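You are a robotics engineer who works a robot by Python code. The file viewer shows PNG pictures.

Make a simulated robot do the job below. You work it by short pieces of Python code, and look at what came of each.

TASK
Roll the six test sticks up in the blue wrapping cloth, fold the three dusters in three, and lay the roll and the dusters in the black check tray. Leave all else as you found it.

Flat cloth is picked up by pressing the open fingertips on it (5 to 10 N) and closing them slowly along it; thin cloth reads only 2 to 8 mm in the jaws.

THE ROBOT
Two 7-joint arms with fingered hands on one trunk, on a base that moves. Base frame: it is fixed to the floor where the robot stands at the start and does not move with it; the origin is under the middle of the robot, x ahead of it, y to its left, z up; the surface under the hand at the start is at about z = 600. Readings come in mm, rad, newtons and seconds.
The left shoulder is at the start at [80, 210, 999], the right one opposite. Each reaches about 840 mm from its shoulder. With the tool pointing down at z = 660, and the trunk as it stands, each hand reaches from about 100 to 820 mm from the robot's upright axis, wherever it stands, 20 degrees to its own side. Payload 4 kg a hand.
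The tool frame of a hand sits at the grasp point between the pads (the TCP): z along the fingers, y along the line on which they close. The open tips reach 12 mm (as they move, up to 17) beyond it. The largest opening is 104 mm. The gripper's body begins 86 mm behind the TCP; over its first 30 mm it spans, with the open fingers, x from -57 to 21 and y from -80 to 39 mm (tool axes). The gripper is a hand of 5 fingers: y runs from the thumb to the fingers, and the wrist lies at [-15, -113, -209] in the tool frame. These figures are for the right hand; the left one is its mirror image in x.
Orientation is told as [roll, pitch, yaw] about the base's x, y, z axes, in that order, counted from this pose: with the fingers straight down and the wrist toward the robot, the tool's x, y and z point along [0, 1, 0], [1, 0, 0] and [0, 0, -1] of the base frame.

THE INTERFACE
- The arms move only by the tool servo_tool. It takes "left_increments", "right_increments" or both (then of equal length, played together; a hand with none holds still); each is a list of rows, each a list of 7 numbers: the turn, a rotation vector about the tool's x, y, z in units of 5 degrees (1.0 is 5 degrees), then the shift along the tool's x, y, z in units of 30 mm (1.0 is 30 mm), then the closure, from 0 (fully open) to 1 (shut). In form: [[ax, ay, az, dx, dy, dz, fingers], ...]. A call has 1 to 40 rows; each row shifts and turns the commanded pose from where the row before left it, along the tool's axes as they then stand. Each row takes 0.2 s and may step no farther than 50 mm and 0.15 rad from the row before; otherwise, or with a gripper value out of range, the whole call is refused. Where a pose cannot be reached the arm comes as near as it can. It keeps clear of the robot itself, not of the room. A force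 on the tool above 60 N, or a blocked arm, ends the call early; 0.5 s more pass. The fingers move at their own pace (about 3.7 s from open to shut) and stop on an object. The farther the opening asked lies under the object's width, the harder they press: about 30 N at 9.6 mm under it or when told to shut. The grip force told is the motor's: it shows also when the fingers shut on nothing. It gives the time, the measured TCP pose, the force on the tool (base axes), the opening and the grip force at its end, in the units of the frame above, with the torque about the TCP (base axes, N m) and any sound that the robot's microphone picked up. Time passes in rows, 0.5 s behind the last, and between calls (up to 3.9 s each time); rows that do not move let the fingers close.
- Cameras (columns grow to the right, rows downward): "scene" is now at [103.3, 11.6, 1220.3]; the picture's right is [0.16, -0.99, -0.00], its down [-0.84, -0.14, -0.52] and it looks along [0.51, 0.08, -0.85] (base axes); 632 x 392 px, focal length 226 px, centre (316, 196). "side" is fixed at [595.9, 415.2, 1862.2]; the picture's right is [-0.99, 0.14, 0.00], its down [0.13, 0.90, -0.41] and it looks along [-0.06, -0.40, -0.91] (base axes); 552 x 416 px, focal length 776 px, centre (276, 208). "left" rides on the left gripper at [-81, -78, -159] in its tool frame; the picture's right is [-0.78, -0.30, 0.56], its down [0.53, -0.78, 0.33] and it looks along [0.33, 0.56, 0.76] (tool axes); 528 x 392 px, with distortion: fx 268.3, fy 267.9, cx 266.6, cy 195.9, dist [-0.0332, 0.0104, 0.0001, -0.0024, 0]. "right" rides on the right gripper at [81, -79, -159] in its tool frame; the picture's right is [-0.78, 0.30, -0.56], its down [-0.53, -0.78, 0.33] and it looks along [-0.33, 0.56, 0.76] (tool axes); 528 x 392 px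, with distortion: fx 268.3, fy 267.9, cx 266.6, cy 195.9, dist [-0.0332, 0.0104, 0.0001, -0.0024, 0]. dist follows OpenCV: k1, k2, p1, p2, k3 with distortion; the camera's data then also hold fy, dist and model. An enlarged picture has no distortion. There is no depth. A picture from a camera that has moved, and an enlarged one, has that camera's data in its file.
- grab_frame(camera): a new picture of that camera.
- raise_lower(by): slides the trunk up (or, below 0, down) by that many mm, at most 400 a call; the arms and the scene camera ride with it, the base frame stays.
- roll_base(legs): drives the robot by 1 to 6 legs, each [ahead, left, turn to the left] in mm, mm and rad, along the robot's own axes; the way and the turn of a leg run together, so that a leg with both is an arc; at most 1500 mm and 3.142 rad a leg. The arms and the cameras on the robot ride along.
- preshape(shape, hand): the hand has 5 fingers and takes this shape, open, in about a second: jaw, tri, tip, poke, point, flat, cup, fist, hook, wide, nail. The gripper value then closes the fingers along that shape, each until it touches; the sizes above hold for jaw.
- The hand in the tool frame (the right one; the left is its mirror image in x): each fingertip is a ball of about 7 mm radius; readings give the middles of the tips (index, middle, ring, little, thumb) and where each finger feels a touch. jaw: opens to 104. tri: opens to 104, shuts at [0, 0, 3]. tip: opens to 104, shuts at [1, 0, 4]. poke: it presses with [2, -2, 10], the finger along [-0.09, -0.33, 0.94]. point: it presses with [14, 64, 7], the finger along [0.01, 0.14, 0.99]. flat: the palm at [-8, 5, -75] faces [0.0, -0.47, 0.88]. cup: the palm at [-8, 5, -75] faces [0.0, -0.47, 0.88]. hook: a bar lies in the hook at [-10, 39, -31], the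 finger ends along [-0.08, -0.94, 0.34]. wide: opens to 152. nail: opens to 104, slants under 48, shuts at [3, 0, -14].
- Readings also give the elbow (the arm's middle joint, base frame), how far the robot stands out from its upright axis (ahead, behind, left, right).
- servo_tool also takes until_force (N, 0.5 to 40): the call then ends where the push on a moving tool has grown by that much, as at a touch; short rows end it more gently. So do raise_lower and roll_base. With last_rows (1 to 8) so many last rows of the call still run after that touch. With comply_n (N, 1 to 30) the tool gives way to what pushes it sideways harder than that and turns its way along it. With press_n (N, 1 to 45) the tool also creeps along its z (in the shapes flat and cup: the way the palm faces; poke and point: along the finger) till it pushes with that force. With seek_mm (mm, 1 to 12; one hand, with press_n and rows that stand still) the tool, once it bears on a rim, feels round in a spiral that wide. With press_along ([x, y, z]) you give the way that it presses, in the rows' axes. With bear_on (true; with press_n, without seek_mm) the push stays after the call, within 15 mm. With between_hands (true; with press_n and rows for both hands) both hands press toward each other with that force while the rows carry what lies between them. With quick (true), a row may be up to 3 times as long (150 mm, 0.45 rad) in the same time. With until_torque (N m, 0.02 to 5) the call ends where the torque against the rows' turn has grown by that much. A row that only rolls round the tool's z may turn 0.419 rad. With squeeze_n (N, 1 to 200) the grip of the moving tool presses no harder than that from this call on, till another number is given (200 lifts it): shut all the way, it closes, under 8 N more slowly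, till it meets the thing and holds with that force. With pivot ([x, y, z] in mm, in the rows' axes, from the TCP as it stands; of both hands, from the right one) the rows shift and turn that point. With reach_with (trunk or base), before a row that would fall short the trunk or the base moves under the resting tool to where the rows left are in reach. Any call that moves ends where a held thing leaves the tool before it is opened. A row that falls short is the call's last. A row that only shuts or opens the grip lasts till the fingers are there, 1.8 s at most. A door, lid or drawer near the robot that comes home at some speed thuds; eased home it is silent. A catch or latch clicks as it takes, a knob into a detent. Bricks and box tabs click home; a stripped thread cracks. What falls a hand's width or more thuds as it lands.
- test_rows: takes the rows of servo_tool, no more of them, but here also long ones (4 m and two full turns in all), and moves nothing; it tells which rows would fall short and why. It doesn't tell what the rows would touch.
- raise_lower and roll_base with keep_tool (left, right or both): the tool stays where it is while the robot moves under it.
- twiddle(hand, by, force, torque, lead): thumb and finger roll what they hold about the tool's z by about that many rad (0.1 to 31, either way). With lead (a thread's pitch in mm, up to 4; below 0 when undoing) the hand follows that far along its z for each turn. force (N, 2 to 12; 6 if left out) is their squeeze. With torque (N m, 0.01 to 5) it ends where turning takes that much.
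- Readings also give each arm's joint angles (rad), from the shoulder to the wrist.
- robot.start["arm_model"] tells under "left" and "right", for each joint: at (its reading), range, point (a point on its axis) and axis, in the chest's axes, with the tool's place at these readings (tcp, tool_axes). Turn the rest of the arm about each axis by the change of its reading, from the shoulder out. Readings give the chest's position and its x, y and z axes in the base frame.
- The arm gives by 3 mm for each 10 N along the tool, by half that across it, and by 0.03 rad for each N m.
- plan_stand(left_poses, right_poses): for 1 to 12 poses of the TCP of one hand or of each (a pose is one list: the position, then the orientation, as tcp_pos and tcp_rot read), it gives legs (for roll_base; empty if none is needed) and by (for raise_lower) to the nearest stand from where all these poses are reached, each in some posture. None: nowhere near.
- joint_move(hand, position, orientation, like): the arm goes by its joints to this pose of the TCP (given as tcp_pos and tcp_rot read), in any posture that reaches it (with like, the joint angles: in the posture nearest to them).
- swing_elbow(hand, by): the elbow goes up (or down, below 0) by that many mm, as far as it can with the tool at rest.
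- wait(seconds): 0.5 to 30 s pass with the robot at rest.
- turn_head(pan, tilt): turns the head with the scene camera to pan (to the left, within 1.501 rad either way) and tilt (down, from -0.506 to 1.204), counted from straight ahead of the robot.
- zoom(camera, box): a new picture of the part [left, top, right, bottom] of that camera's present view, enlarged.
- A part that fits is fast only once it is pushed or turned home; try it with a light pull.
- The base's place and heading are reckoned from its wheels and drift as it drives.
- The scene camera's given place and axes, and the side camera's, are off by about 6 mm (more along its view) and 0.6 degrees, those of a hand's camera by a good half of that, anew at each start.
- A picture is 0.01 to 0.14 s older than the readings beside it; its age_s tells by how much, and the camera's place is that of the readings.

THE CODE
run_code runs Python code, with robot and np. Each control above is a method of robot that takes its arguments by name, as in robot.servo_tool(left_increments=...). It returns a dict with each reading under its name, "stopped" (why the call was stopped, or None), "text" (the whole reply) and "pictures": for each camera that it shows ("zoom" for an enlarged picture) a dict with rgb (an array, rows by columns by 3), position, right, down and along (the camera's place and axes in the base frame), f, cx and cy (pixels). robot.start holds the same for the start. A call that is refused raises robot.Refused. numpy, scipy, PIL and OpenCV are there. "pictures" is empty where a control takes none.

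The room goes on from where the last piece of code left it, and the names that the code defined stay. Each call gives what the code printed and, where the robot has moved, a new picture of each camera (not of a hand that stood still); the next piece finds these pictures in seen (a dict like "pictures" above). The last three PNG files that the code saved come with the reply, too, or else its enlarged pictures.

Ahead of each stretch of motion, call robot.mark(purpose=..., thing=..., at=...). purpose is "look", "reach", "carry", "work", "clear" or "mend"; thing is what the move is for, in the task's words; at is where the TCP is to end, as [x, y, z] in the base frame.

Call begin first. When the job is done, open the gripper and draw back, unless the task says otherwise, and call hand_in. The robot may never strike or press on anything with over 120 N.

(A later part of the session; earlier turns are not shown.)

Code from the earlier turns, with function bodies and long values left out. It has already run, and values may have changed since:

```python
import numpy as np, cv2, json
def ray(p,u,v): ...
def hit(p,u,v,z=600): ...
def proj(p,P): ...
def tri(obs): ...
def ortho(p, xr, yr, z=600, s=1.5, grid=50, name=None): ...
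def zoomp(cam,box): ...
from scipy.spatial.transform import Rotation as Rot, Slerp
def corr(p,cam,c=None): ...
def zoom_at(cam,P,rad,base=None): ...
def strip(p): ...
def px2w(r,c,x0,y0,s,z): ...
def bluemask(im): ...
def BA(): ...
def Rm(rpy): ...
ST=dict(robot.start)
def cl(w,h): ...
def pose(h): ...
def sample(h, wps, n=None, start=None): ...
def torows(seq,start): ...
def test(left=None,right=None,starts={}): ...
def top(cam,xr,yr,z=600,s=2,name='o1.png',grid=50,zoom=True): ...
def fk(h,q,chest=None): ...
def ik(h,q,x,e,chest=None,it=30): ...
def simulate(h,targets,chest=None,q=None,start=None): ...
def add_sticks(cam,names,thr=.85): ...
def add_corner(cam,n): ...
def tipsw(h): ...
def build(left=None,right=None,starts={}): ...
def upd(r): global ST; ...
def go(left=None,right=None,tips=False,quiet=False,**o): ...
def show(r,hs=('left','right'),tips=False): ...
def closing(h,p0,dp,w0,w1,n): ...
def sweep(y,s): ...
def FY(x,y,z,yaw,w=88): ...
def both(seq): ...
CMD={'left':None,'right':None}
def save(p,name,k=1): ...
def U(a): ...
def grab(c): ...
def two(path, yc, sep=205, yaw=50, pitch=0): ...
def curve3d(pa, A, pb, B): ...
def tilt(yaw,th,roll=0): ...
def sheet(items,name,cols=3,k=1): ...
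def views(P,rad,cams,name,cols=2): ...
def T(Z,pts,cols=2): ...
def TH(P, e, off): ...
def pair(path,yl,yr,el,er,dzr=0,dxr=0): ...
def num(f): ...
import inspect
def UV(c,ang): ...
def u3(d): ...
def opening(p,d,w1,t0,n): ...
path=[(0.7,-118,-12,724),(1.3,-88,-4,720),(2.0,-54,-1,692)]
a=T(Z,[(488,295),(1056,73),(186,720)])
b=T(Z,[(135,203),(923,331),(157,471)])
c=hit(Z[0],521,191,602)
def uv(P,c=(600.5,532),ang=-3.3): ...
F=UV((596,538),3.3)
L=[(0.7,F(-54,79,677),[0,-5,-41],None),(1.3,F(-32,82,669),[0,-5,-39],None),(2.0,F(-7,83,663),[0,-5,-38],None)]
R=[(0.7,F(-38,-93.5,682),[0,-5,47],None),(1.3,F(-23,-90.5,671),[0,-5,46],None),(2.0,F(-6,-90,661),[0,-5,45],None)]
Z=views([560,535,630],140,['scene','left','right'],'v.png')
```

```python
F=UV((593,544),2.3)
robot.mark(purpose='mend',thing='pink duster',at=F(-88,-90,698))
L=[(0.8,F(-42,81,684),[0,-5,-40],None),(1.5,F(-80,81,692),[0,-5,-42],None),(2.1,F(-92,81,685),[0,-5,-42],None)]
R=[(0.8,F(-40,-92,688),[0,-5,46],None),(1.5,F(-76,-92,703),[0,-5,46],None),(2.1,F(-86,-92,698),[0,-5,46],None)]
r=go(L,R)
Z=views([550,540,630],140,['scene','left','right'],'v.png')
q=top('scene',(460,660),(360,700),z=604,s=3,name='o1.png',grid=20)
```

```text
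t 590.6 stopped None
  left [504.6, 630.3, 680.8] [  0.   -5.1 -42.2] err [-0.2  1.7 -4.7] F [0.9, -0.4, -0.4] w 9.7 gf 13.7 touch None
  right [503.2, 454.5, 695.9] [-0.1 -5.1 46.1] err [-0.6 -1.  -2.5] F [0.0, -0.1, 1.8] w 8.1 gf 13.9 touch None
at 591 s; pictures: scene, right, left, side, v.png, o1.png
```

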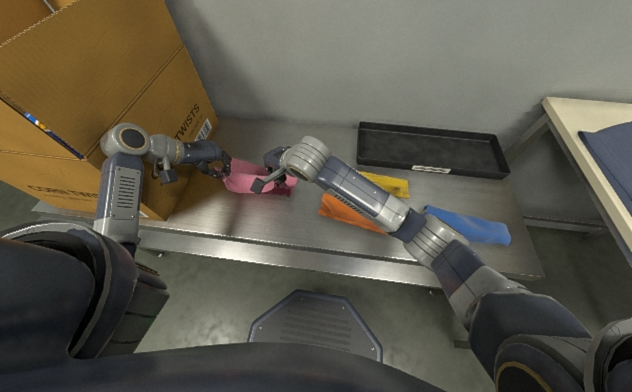

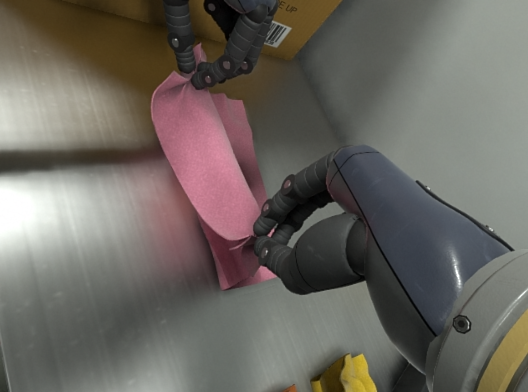

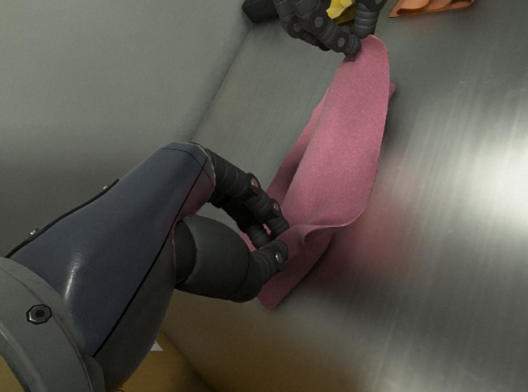

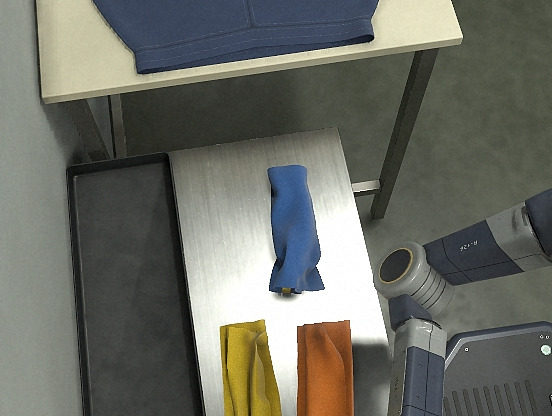

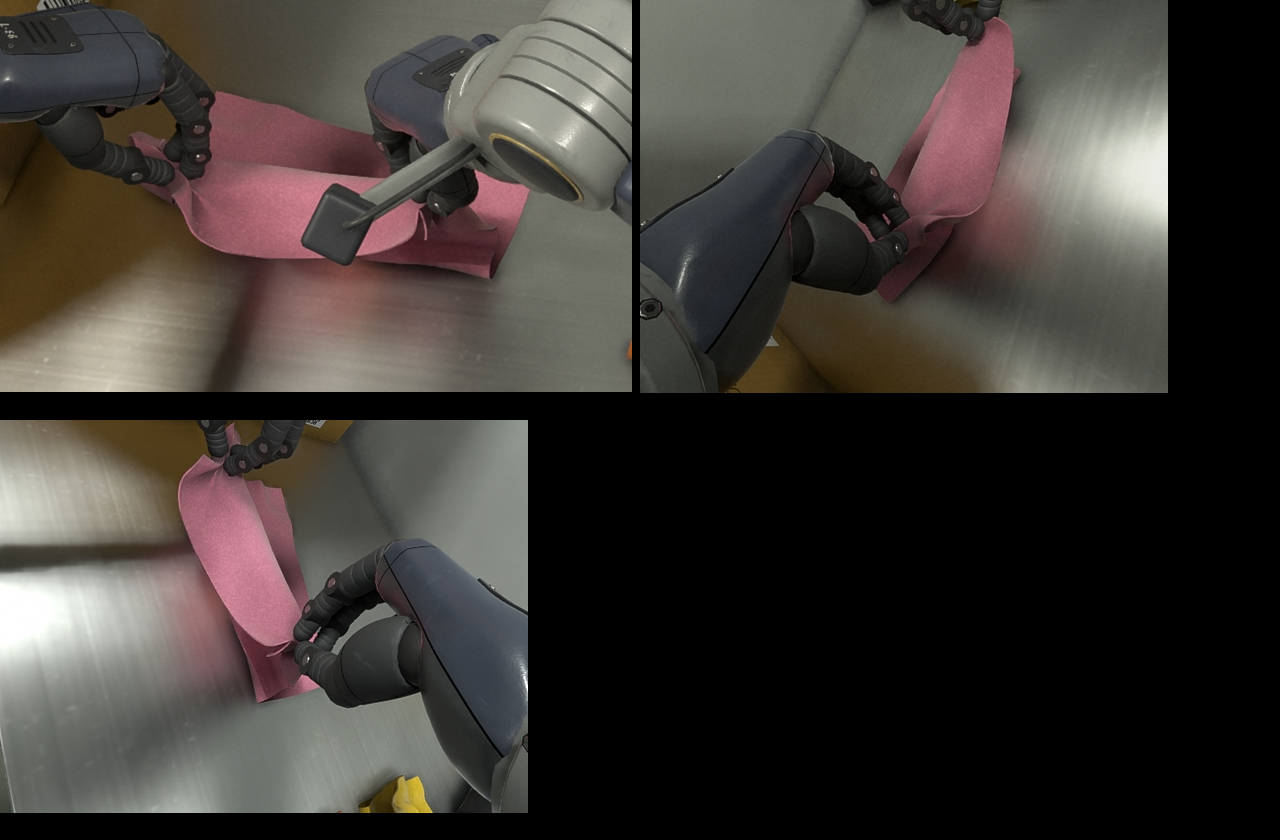

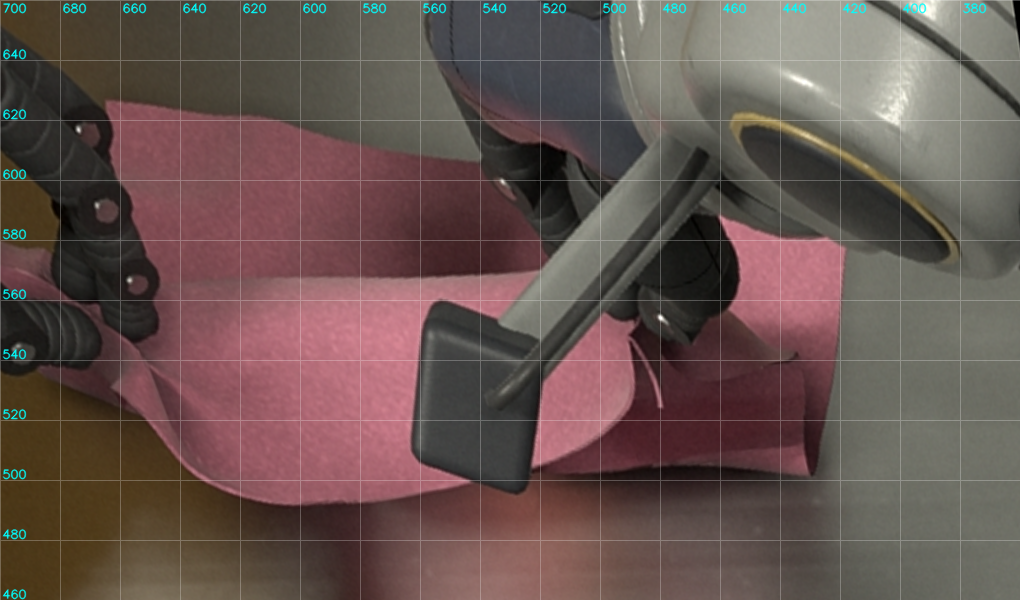

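```python
print(hit(Z[1],890-640,303,606),hit(Z[2],280,489-420,602),hit(Z[0],492,278,604))
F=UV((607,541),9)
robot.mark(purpose='work',thing='pink duster',at=F(-6,-90,652))
L=[(0.7,F(-85,78,693),[0,-5,-42],None),(1.3,F(-60,82,686),[0,-5,-41],None),(1.9,F(-34,83,669),[0,-5,-40],None),(2.6,F(-7,83,655),[0,-5,-40],None)]
R=[(0.7,F(-78,-95,694),[0,-5,45],None),(1.3,F(-58,-91,684),[0,-5,44],None),(1.9,F(-33,-90,667),[0,-5,43],None),(2.6,F(-6,-90,653),[0,-5,42],None)]
simulate('left',[(np.round(L[-1][1]),L[-1][2])])
r=go(L,R)
Z=views([570,540,630],140,['scene','left','right'],'v.png')
q=top('scene',(460,660),(360,700),z=604,s=3,name='o1.png',grid=20)
```

```text
[534.81045368 685.01769583 606.        ] [628.68440072 667.47846529 602.        ] [502.35453561 428.6703743  604.        ]
[613. 624. 655.] [0, -5, -40] err 0.000 elbow [228. 693. 795.] wrist [522. 720. 854.] q [ 1.01  0.87 -0.97  1.17  1.24 -1.23 -0.89]
t 593.6 stopped None
  left [612.5, 625.4, 650.3] [ -0.2  -5.3 -40.1] err [-0.6  1.3 -4.7] F [1.3, -0.6, 0.5] w 9.7 gf 13.4 touch None
  right [586.5, 452.3, 650.8] [ 0.2 -5.2 42. ] err [-0.5 -0.7 -2.2] F [-2.1, -1.5, 1.0] w 8.1 gf 13.8 touch None
at 594 s; pictures: scene, right, left, side, v.png, o1.png
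```

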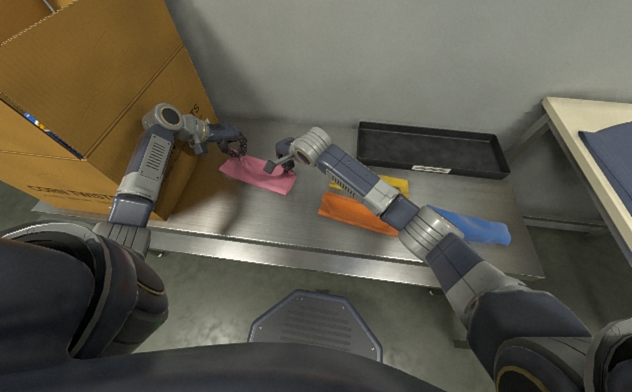

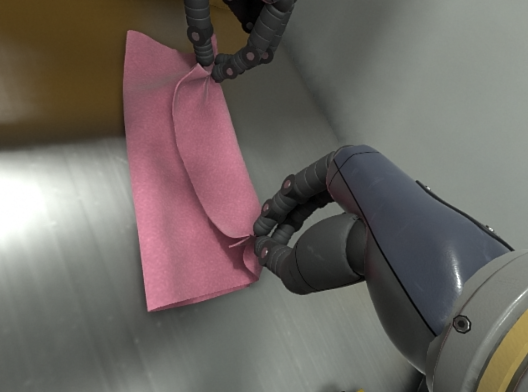

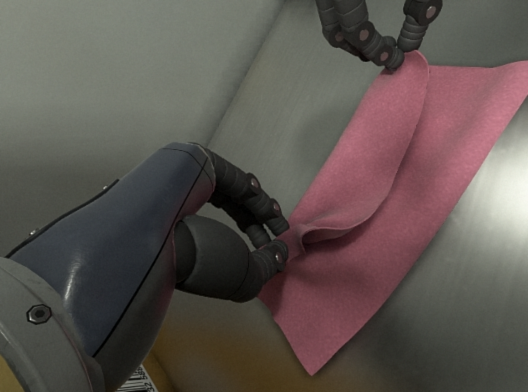

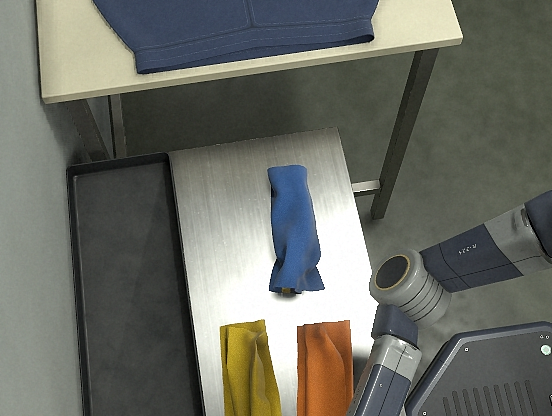

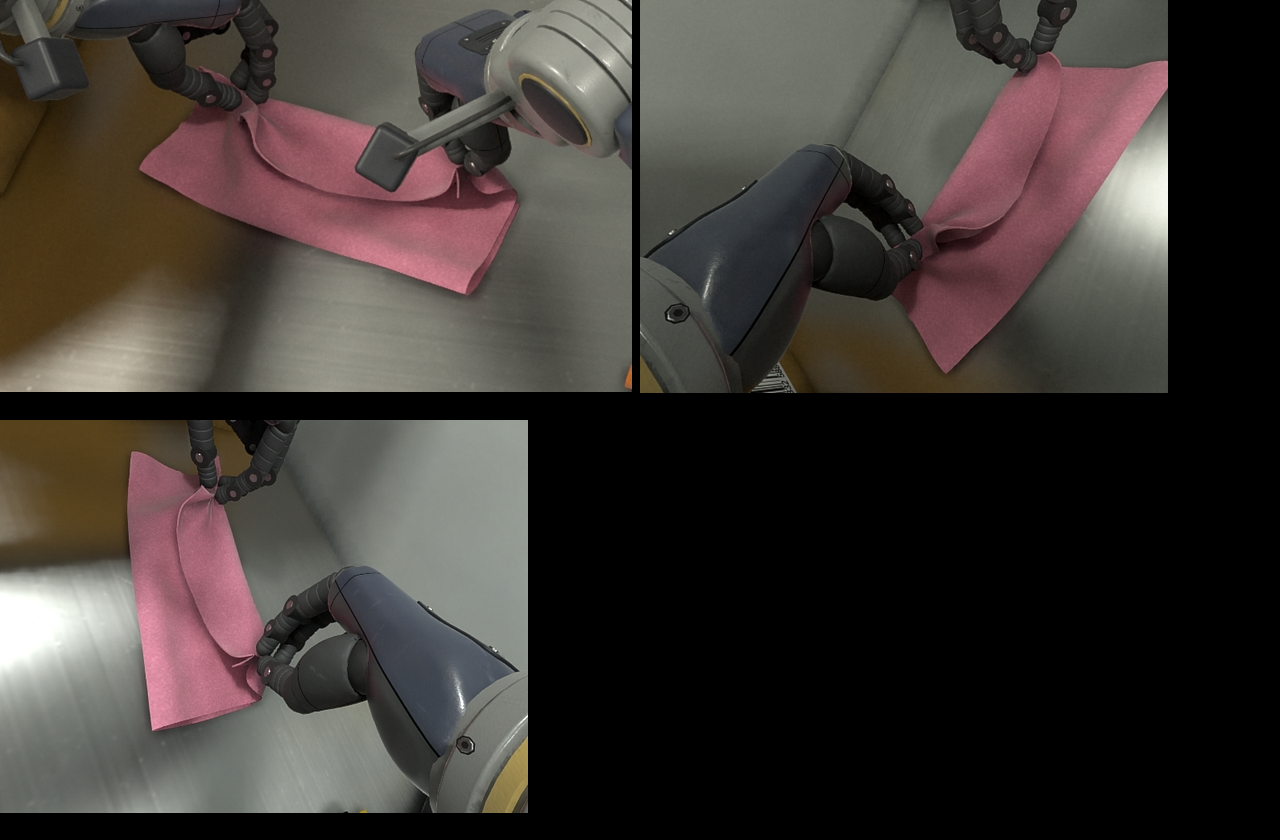

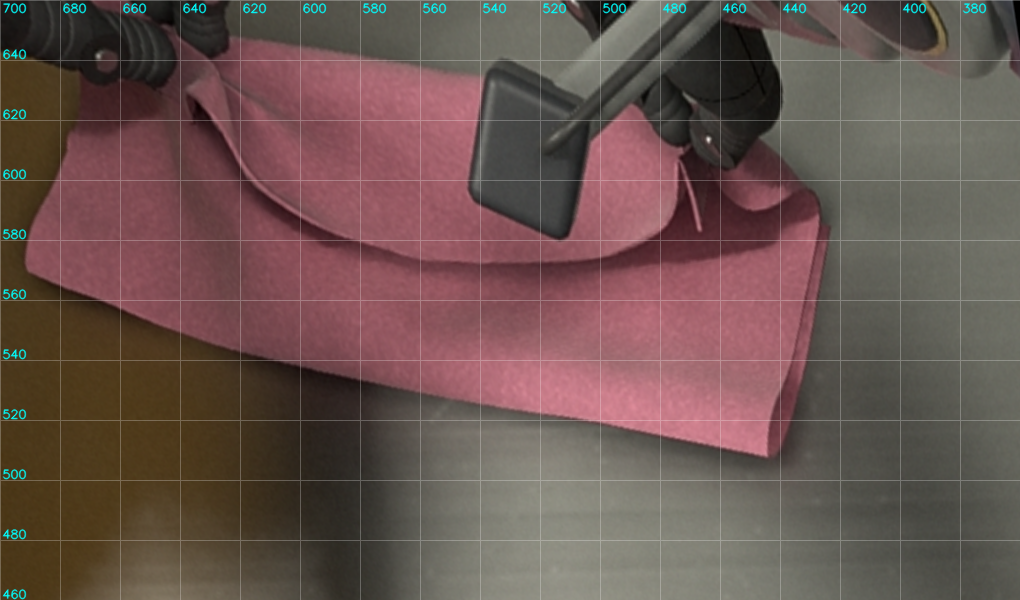

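```python
F=UV((613,546),13)
robot.mark(purpose='work',thing='pink duster',at=F(-29,-95,622))
L=[(0.7,F(-11,78,643),[0,-5,-42],None),(1.3,F(-20,78,635),[0,-5,-44],None),(1.9,F(-31,78,629),[0,-4,-45],None),(2.4,F(-32,78,625),[0,-3,-45],None)]
R=[(0.7,F(-5,-95,640),[0,-5,40],None),(1.3,F(-16,-95,632),[0,-5,38],None),(1.9,F(-28,-95,627),[0,-4,36],None),(2.4,F(-29,-95,622),[0,-3,36],None)]
simulate('left',[(np.round(w[1]),w[2]) for w in L])
r=go(L,R)
Z=views([570,550,620],140,['scene','left','right'],'v.png')
q=top('scene',(460,660),(380,720),z=610,s=3,name='o1.png',grid=20)
```

```text
[620. 624. 643.] [0, -5, -42] err 0.000 elbow [237. 691. 796.] wrist [532. 723. 842.] q [ 0.98  0.88 -0.96  1.1   1.27 -1.22 -0.96]
[611. 626. 635.] [0, -5, -44] err 0.000 elbow [231. 690. 793.] wrist [527. 728. 834.] q [ 1.    0.86 -0.97  1.1   1.28 -1.23 -1.02]
[600. 629. 629.] [0, -4, -45] err 0.000 elbow [225. 690. 790.] wrist [520. 730. 830.] q [ 1.02  0.85 -0.98  1.12  1.27 -1.25 -1.04]
[599. 629. 625.] [0, -3, -45] err 0.000 elbow [226. 690. 790.] wrist [522. 727. 828.] q [ 1.02  0.85 -0.99  1.11  1.26 -1.25 -1.03]
t 596.7 stopped None
  left [599.3, 630.3, 620.7] [ -0.4  -3.2 -45.2] err [-0.1  1.1 -4.3] F [-0.4, -1.9, 0.7] w 9.7 gf 13.6 touch None
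  right [563.1, 458.7, 620.1] [-0.1 -3.4 35.7] err [-0.3 -1.3 -1.9] F [-0.5, 0.0, 2.2] w 8.1 gf 13.9 touch None
at 597 s; pictures: scene, right, left, side, v.png, o1.png
```

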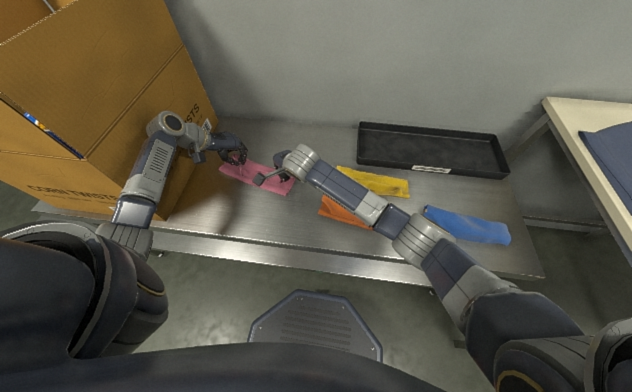

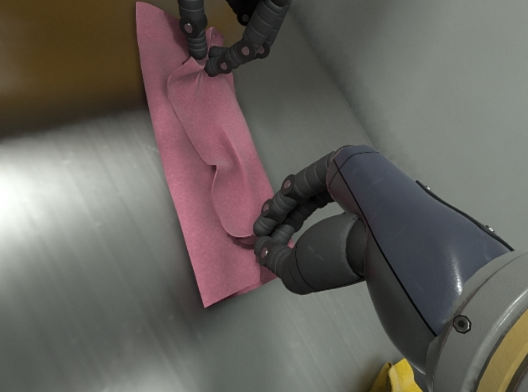

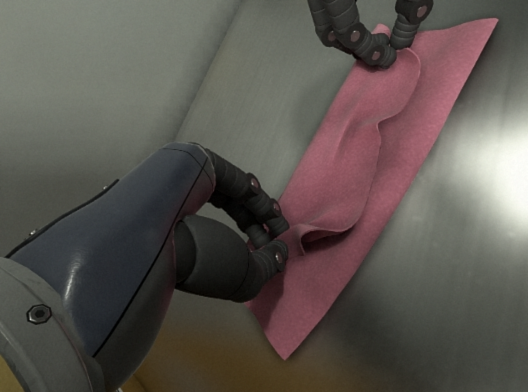

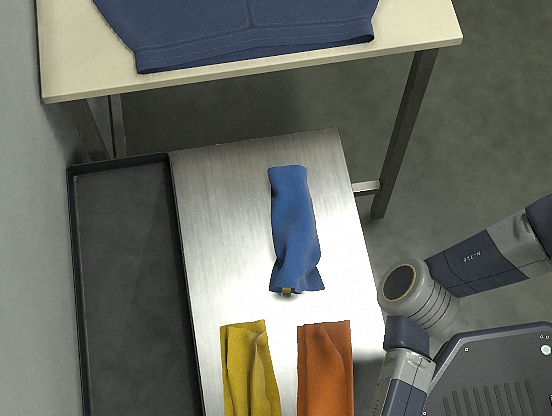

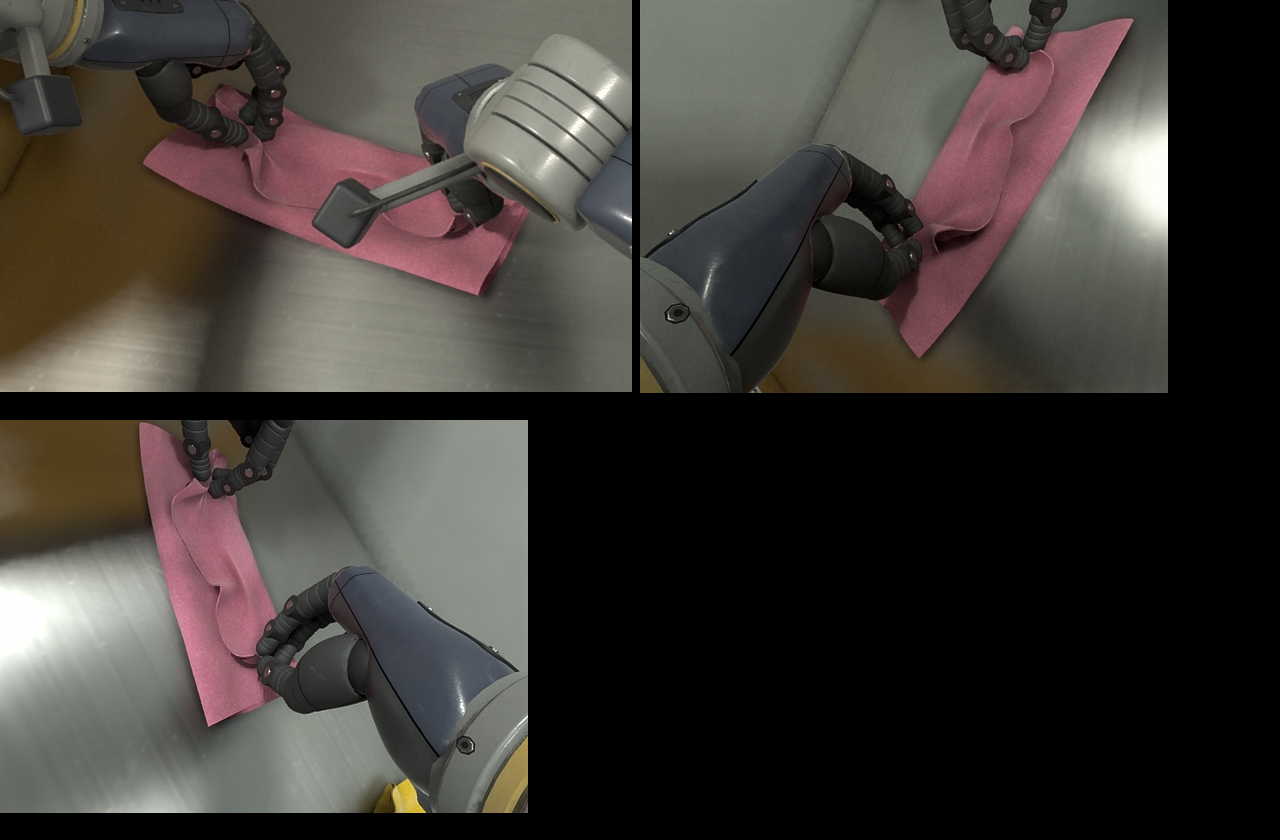

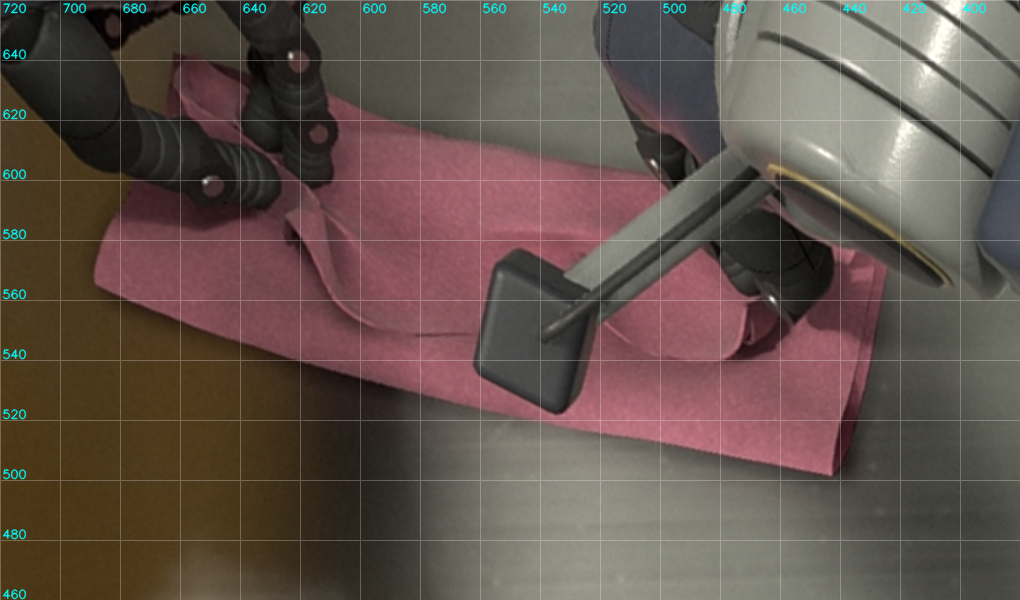

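```python
robot.mark(purpose='work',thing='pink duster',at=F(-37,-95,617))
L=[(0.5,F(-37,77,637),[0,-3,-43],None),(1.0,F(-48,77,636),[0,-3,-42],None),(1.7,F(-41,77,621.5),[0,-2,-42],None)]
R=[(0.5,F(-34,-96,635),[0,-3,36],None),(1.0,F(-45,-96,634),[0,-3,36],None),(1.7,F(-38,-96,619.5),[0,-2,36],None)]
r=go(L,R)
Z=views([570,550,620],140,['scene','left','right'],'v.png')
q=top('scene',(460,660),(380,720),z=610,s=3,name='o1.png',grid=20)
```

```text
t 598.6 stopped None
  left [589.8, 631.3, 617.2] [ -0.4  -2.3 -42.1] err [-0.2  1.  -5.1] F [0.0, -1.3, 0.8] w 9.7 gf 14.2 touch None
  right [553.4, 460.2, 618.0] [-0.1 -2.3 35.8] err [-0.6 -0.9 -2.3] F [-1.4, -0.8, 1.8] w 7.8 gf 14.5 touch None
at 599 s; pictures: scene, right, left, side, v.png, o1.png
```

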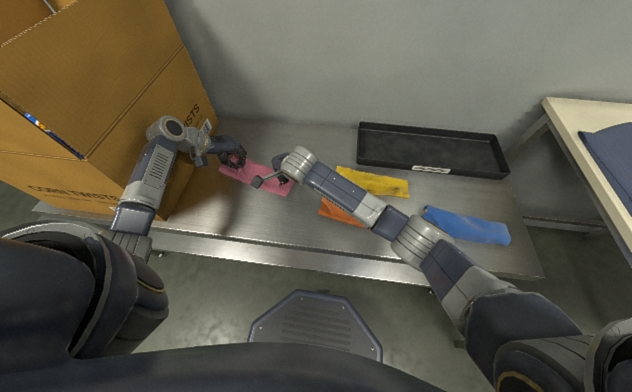

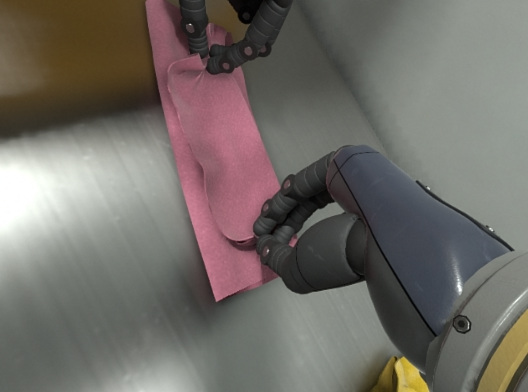

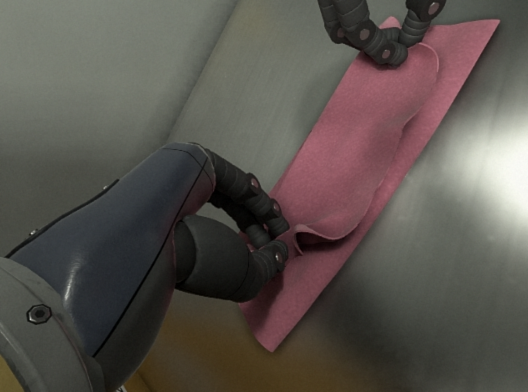

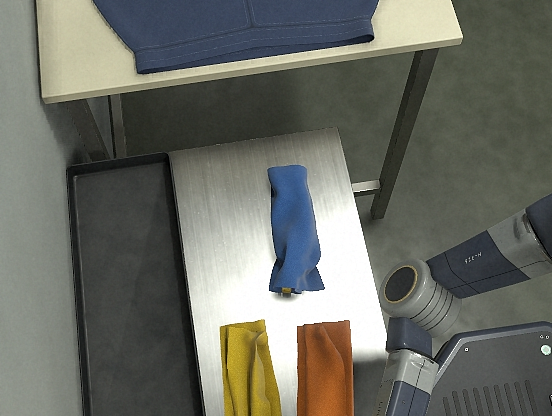

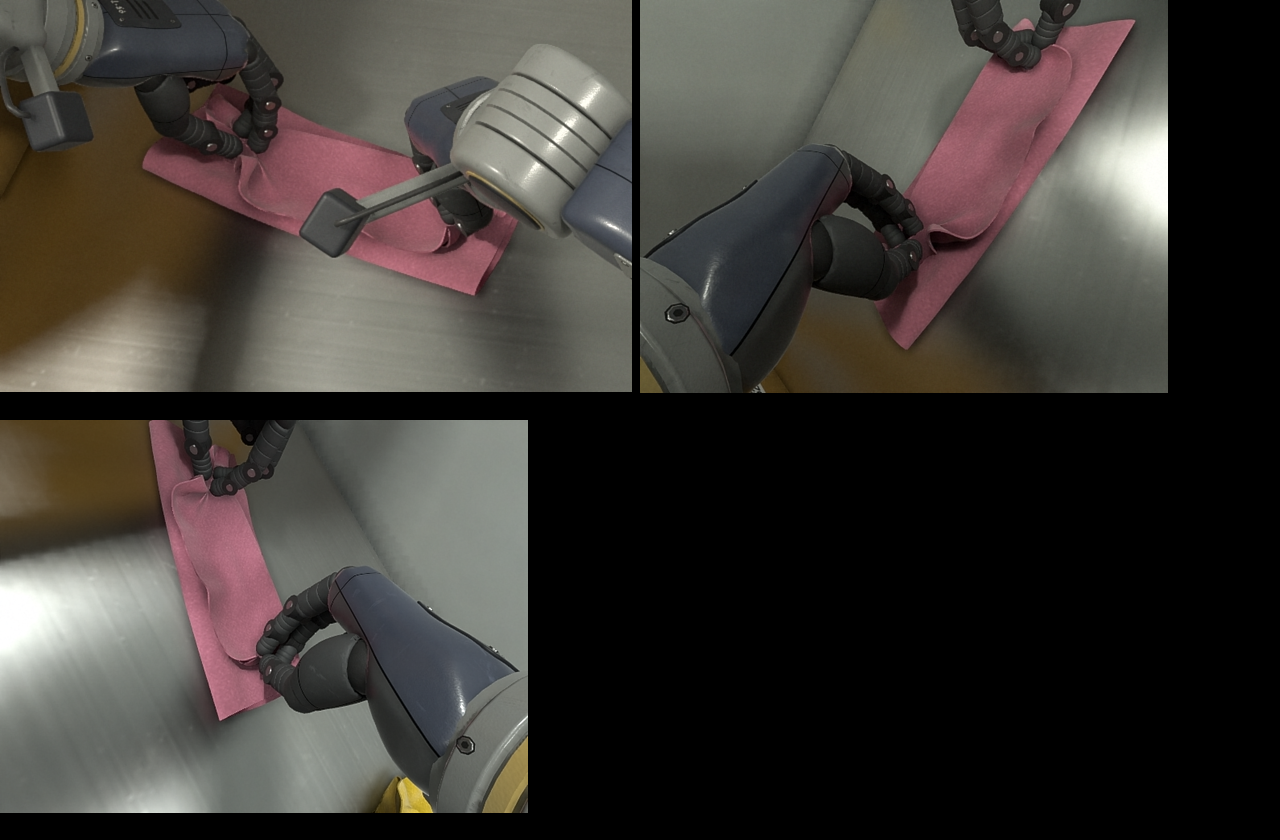

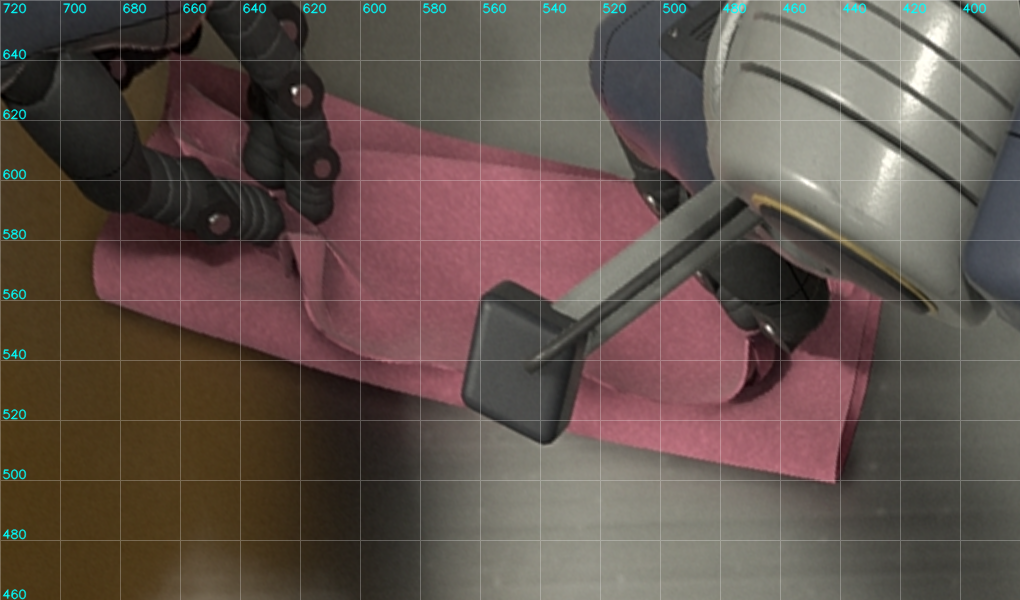

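```python
robot.mark(purpose='clear',thing='pink duster',at=[545,455,660])
pl=CMD['left'][0]+[0,0,-0.5]; pr=CMD['right'][0]+[0,0,-1.5]
n=7
L=[((k+1)*.2,pl-u3(-42)*9*(k+1)/n,[0,-2,-42+3*(k+1)/n],14+26*k/(n-1)) for k in range(n)]
R=[((k+1)*.2,pr-u3(36)*12*(k+1)/n,None,14+26*k/(n-1)) for k in range(n)]
L+=[(1.8,L[-1][1],None,40),(2.6,L[-1][1]+[0,-4,42],None,42)]
R+=[(1.8,R[-1][1],None,40),(2.6,R[-1][1]+[0,0,42],None,42)]
r=go(L,R)
Z=views([570,550,620],140,['scene','left','right'],'v.png')
q=top('scene',(460,660),(380,720),z=610,s=3,name='o1.png',grid=20)
```

```text
t 602.0 stopped None
  left [582.9, 633.6, 658.0] [ -0.6  -2.  -38.9] err [-0.4  1.2 -5.8] F [0.7, -1.1, 1.4] w 40.8 gf 0.0 touch None
  right [544.4, 452.9, 658.2] [-0.2 -2.3 35.8] err [ 0.1 -1.1 -2.6] F [-1.8, -0.7, -2.3] w 42.1 gf 0.0 touch None
at 602 s; pictures: scene, right, left, side, v.png, o1.png
```

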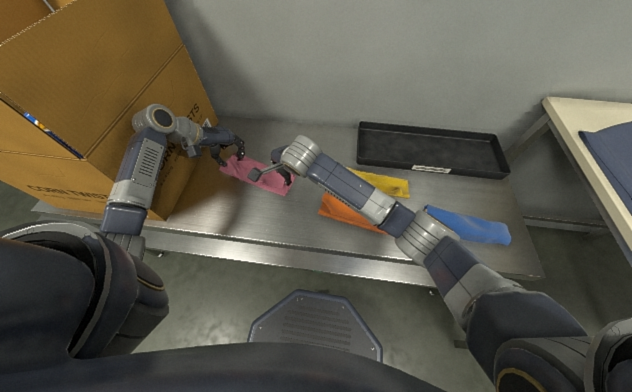

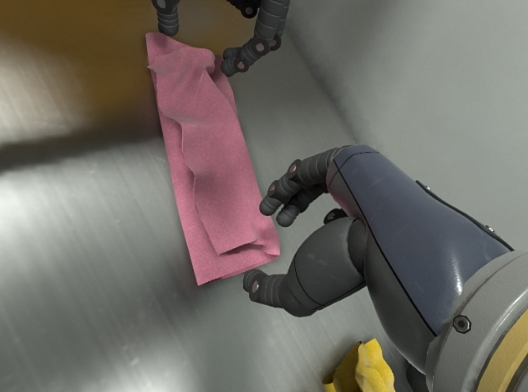

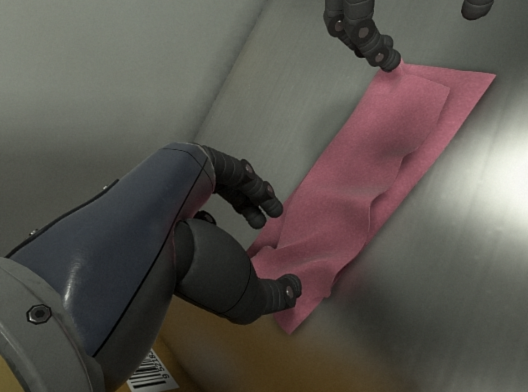

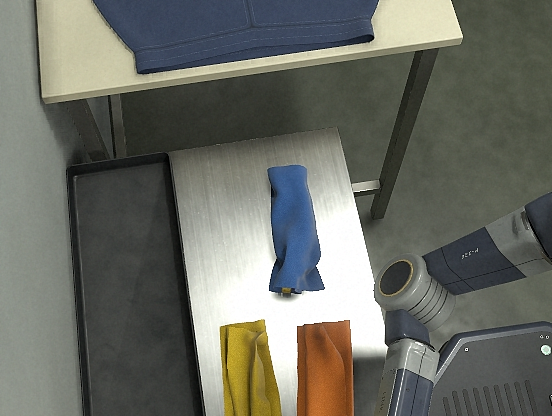

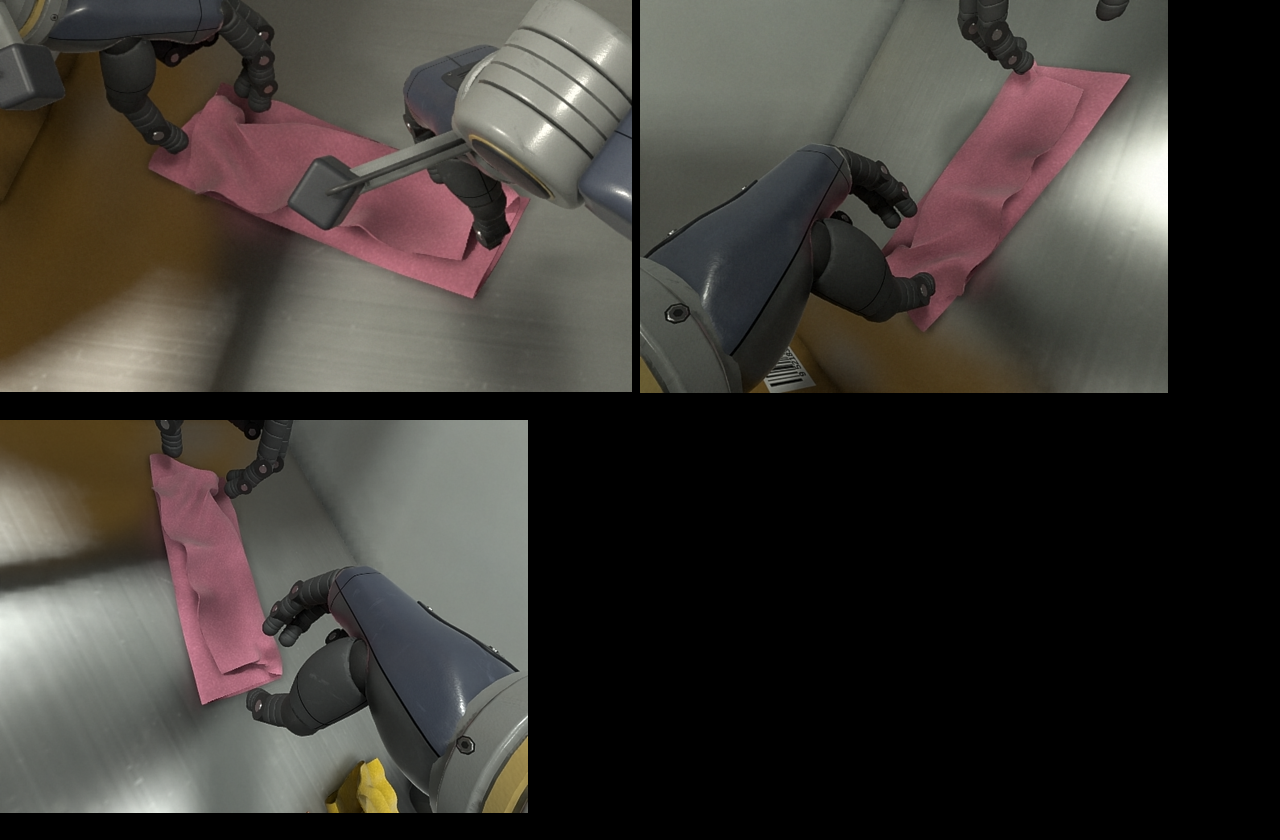

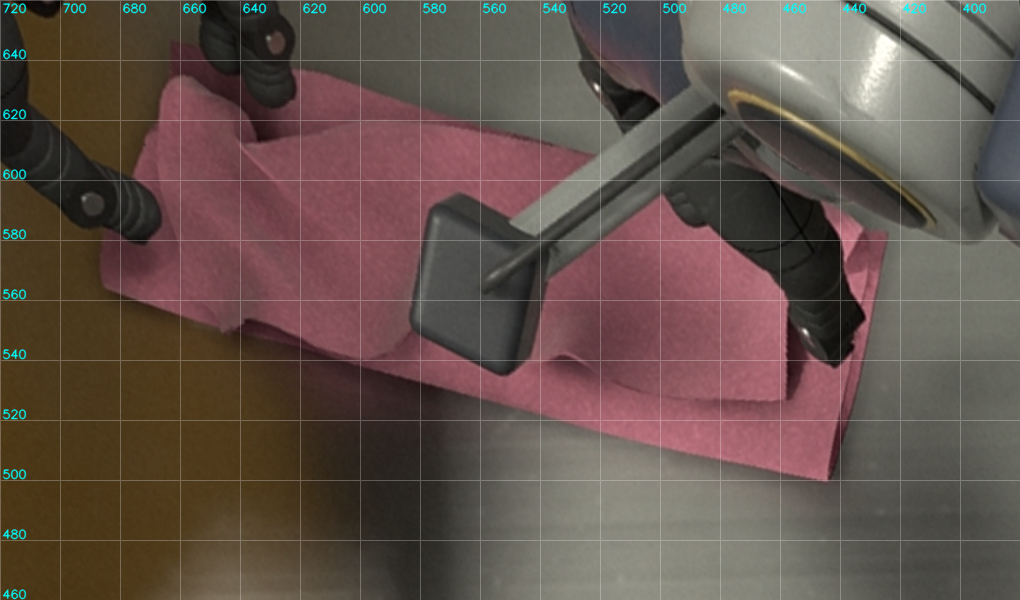

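```python
q=top('side',(640,900),(-290,250),z=603,s=2,name='o1.png',grid=20)
q=top('scene',(640,900),(-290,270),z=603,s=2,name='o2.png',grid=20)
```

```text
at 602 s; pictures: o1.png, o2.png
```

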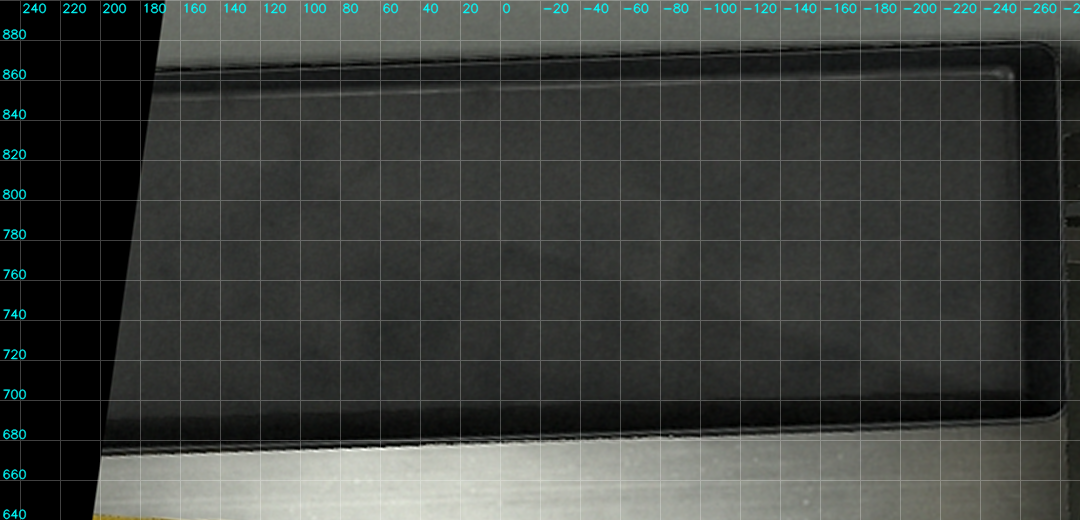

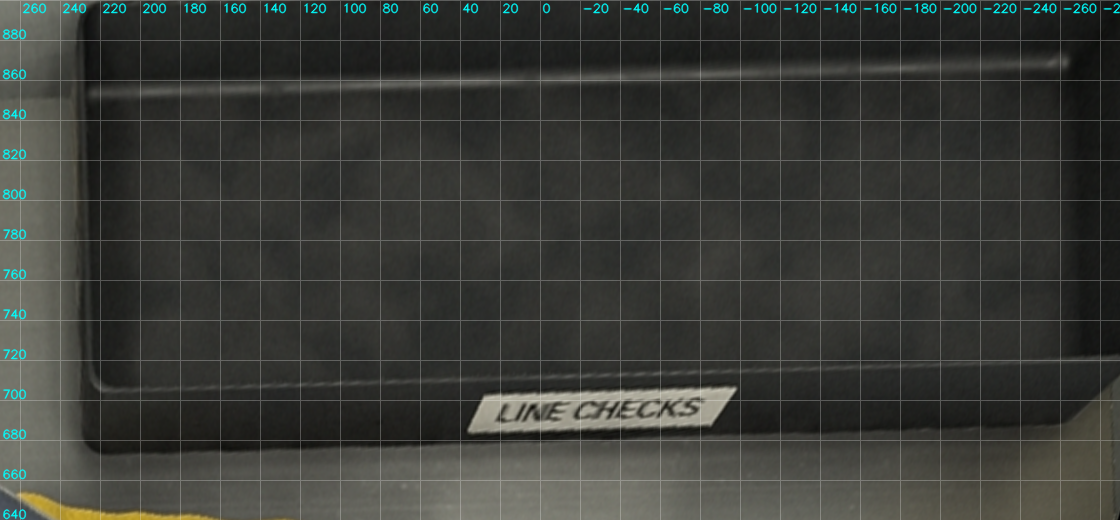

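```python
TR=UV((771,-18),-1.8)
def ori(yaw,th=0,lean=0,pitch=-2):
    R=Rot.from_euler('y',th,degrees=True)*Rot.from_euler('x',lean,degrees=True)*Rot.from_euler('xyz',[0,pitch,yaw],degrees=True)
    return np.round(R.as_euler('xyz',degrees=True),1)
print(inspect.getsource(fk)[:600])
def sim2(h,tg,base,dz=0,q=None,start=None):
    s=np.array([base[0]-44,base[1]-284,dz]); 
    q=np.array(ST[h+'_joint angles'] if q is None else q);p,R,_,_=fk(h,q,None);e=pose(h)[1] if start is None else start
    for x,ee in tg:
        x=np.array(x,float)-s
        for a in np.linspace(0,1,16)[1:]:
            q,err,pts=ik(h,q,p+(x-p)*a,e+(np.array(ee)-e)*a,None)
        p,e=x,np.array(ee,float)
        print(h[0],(x+s).round(),np.round(ee),'err %.3f'%err,'elb',(pts[3]+s).round(),'wr',(pts[5]+s).round(),'q',q.round(2))
for base,dz in [((70,70),0),((70,70),-80)]:
    print(base,dz)
    sim2('left',[([620,250,700],ori(-45)),(TR(43,200,620),ori(-45,-15)),(TR(-43,200,620),ori(-45,0)),([500,280,615],ori(-45)),([600,50,700],ori(-45)),(TR(-40,-35,620),ori(-45,-10)),(TR(55,-40,620),ori(0,-10,-10))],base,dz)
    sim2('right',[([620,80,700],ori(45)),(TR(43,32,620),ori(45,-15)),(TR(-43,32,620),ori(45,0)),([480,110,615],ori(45)),([600,-120,700],ori(45,0,-10)),(TR(-40,-200,620),ori(45,-10,-20)),(TR(55,-200,620),ori(0,-10,0))],base,dz)
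```

```text
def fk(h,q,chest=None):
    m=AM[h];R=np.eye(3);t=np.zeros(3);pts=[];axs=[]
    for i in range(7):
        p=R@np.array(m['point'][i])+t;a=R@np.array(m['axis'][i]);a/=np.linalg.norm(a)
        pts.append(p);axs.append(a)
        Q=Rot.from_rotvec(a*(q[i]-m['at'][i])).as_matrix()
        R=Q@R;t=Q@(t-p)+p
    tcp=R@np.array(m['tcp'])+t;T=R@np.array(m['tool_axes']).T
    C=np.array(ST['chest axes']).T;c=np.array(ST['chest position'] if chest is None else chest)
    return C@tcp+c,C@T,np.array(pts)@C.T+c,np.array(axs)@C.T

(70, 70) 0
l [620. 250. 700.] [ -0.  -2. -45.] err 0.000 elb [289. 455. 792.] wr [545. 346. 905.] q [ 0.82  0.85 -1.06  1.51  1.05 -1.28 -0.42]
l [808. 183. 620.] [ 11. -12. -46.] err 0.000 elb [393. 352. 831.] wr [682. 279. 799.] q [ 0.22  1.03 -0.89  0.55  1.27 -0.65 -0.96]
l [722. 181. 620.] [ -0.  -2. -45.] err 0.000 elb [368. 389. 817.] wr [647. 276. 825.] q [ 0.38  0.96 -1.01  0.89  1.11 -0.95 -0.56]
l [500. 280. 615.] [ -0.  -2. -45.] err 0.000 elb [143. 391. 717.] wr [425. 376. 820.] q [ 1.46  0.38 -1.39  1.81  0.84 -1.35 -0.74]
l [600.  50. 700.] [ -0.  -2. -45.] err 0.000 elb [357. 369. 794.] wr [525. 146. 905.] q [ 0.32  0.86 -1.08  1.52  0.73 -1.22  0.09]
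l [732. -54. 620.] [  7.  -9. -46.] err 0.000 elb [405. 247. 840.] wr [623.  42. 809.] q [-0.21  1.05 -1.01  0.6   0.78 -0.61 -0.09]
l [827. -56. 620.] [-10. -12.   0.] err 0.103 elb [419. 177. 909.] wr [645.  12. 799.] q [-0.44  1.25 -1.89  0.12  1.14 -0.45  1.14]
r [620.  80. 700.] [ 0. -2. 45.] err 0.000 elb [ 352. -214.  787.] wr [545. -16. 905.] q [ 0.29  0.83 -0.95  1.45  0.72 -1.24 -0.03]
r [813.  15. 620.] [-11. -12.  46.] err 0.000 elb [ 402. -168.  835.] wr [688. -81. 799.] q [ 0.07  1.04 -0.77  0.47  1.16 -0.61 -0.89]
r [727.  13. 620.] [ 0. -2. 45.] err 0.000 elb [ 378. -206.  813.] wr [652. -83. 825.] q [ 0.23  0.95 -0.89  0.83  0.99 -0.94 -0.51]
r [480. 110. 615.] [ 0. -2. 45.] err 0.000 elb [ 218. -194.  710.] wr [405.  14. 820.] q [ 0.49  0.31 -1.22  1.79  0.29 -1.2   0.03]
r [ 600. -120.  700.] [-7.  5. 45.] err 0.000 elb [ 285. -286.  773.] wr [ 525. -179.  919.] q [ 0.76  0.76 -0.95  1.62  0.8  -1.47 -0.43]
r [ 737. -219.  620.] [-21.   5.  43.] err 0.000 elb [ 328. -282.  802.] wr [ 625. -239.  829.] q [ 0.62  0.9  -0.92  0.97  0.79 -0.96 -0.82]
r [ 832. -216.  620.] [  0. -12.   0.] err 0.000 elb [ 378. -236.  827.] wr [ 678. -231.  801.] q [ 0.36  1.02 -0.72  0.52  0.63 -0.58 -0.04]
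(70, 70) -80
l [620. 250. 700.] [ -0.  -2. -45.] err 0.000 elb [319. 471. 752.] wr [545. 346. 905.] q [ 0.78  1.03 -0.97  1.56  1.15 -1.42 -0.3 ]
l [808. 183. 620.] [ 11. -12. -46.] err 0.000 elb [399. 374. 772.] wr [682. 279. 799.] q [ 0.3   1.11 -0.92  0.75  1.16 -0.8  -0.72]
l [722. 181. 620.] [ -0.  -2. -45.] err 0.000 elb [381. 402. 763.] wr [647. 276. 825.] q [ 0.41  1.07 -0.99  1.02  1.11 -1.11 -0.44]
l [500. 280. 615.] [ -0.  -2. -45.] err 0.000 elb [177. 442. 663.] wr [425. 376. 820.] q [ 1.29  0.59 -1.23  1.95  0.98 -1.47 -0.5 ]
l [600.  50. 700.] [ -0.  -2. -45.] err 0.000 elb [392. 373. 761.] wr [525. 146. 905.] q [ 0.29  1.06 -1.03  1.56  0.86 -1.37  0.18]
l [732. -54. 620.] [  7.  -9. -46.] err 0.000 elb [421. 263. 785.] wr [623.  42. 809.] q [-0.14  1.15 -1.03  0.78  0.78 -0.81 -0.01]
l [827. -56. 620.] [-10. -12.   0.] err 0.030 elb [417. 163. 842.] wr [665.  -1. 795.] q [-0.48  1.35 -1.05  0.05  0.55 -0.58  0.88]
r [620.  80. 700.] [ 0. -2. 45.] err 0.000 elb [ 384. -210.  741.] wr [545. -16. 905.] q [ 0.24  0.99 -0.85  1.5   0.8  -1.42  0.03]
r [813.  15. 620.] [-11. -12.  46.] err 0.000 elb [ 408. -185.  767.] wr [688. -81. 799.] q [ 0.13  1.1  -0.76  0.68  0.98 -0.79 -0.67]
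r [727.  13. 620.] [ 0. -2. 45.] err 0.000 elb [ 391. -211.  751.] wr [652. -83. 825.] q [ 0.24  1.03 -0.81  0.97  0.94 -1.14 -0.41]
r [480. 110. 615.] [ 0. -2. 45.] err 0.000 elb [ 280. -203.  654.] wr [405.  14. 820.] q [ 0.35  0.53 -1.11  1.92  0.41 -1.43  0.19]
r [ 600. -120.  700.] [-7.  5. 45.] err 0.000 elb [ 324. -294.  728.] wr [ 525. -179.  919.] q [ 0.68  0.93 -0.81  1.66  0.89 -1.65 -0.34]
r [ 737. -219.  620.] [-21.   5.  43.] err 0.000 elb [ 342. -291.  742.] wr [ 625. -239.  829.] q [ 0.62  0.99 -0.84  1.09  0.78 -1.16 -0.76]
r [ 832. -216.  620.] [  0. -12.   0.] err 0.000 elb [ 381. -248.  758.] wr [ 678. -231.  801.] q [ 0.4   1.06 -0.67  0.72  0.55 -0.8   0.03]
at 602 s; pictures: none, as the robot has not moved
```

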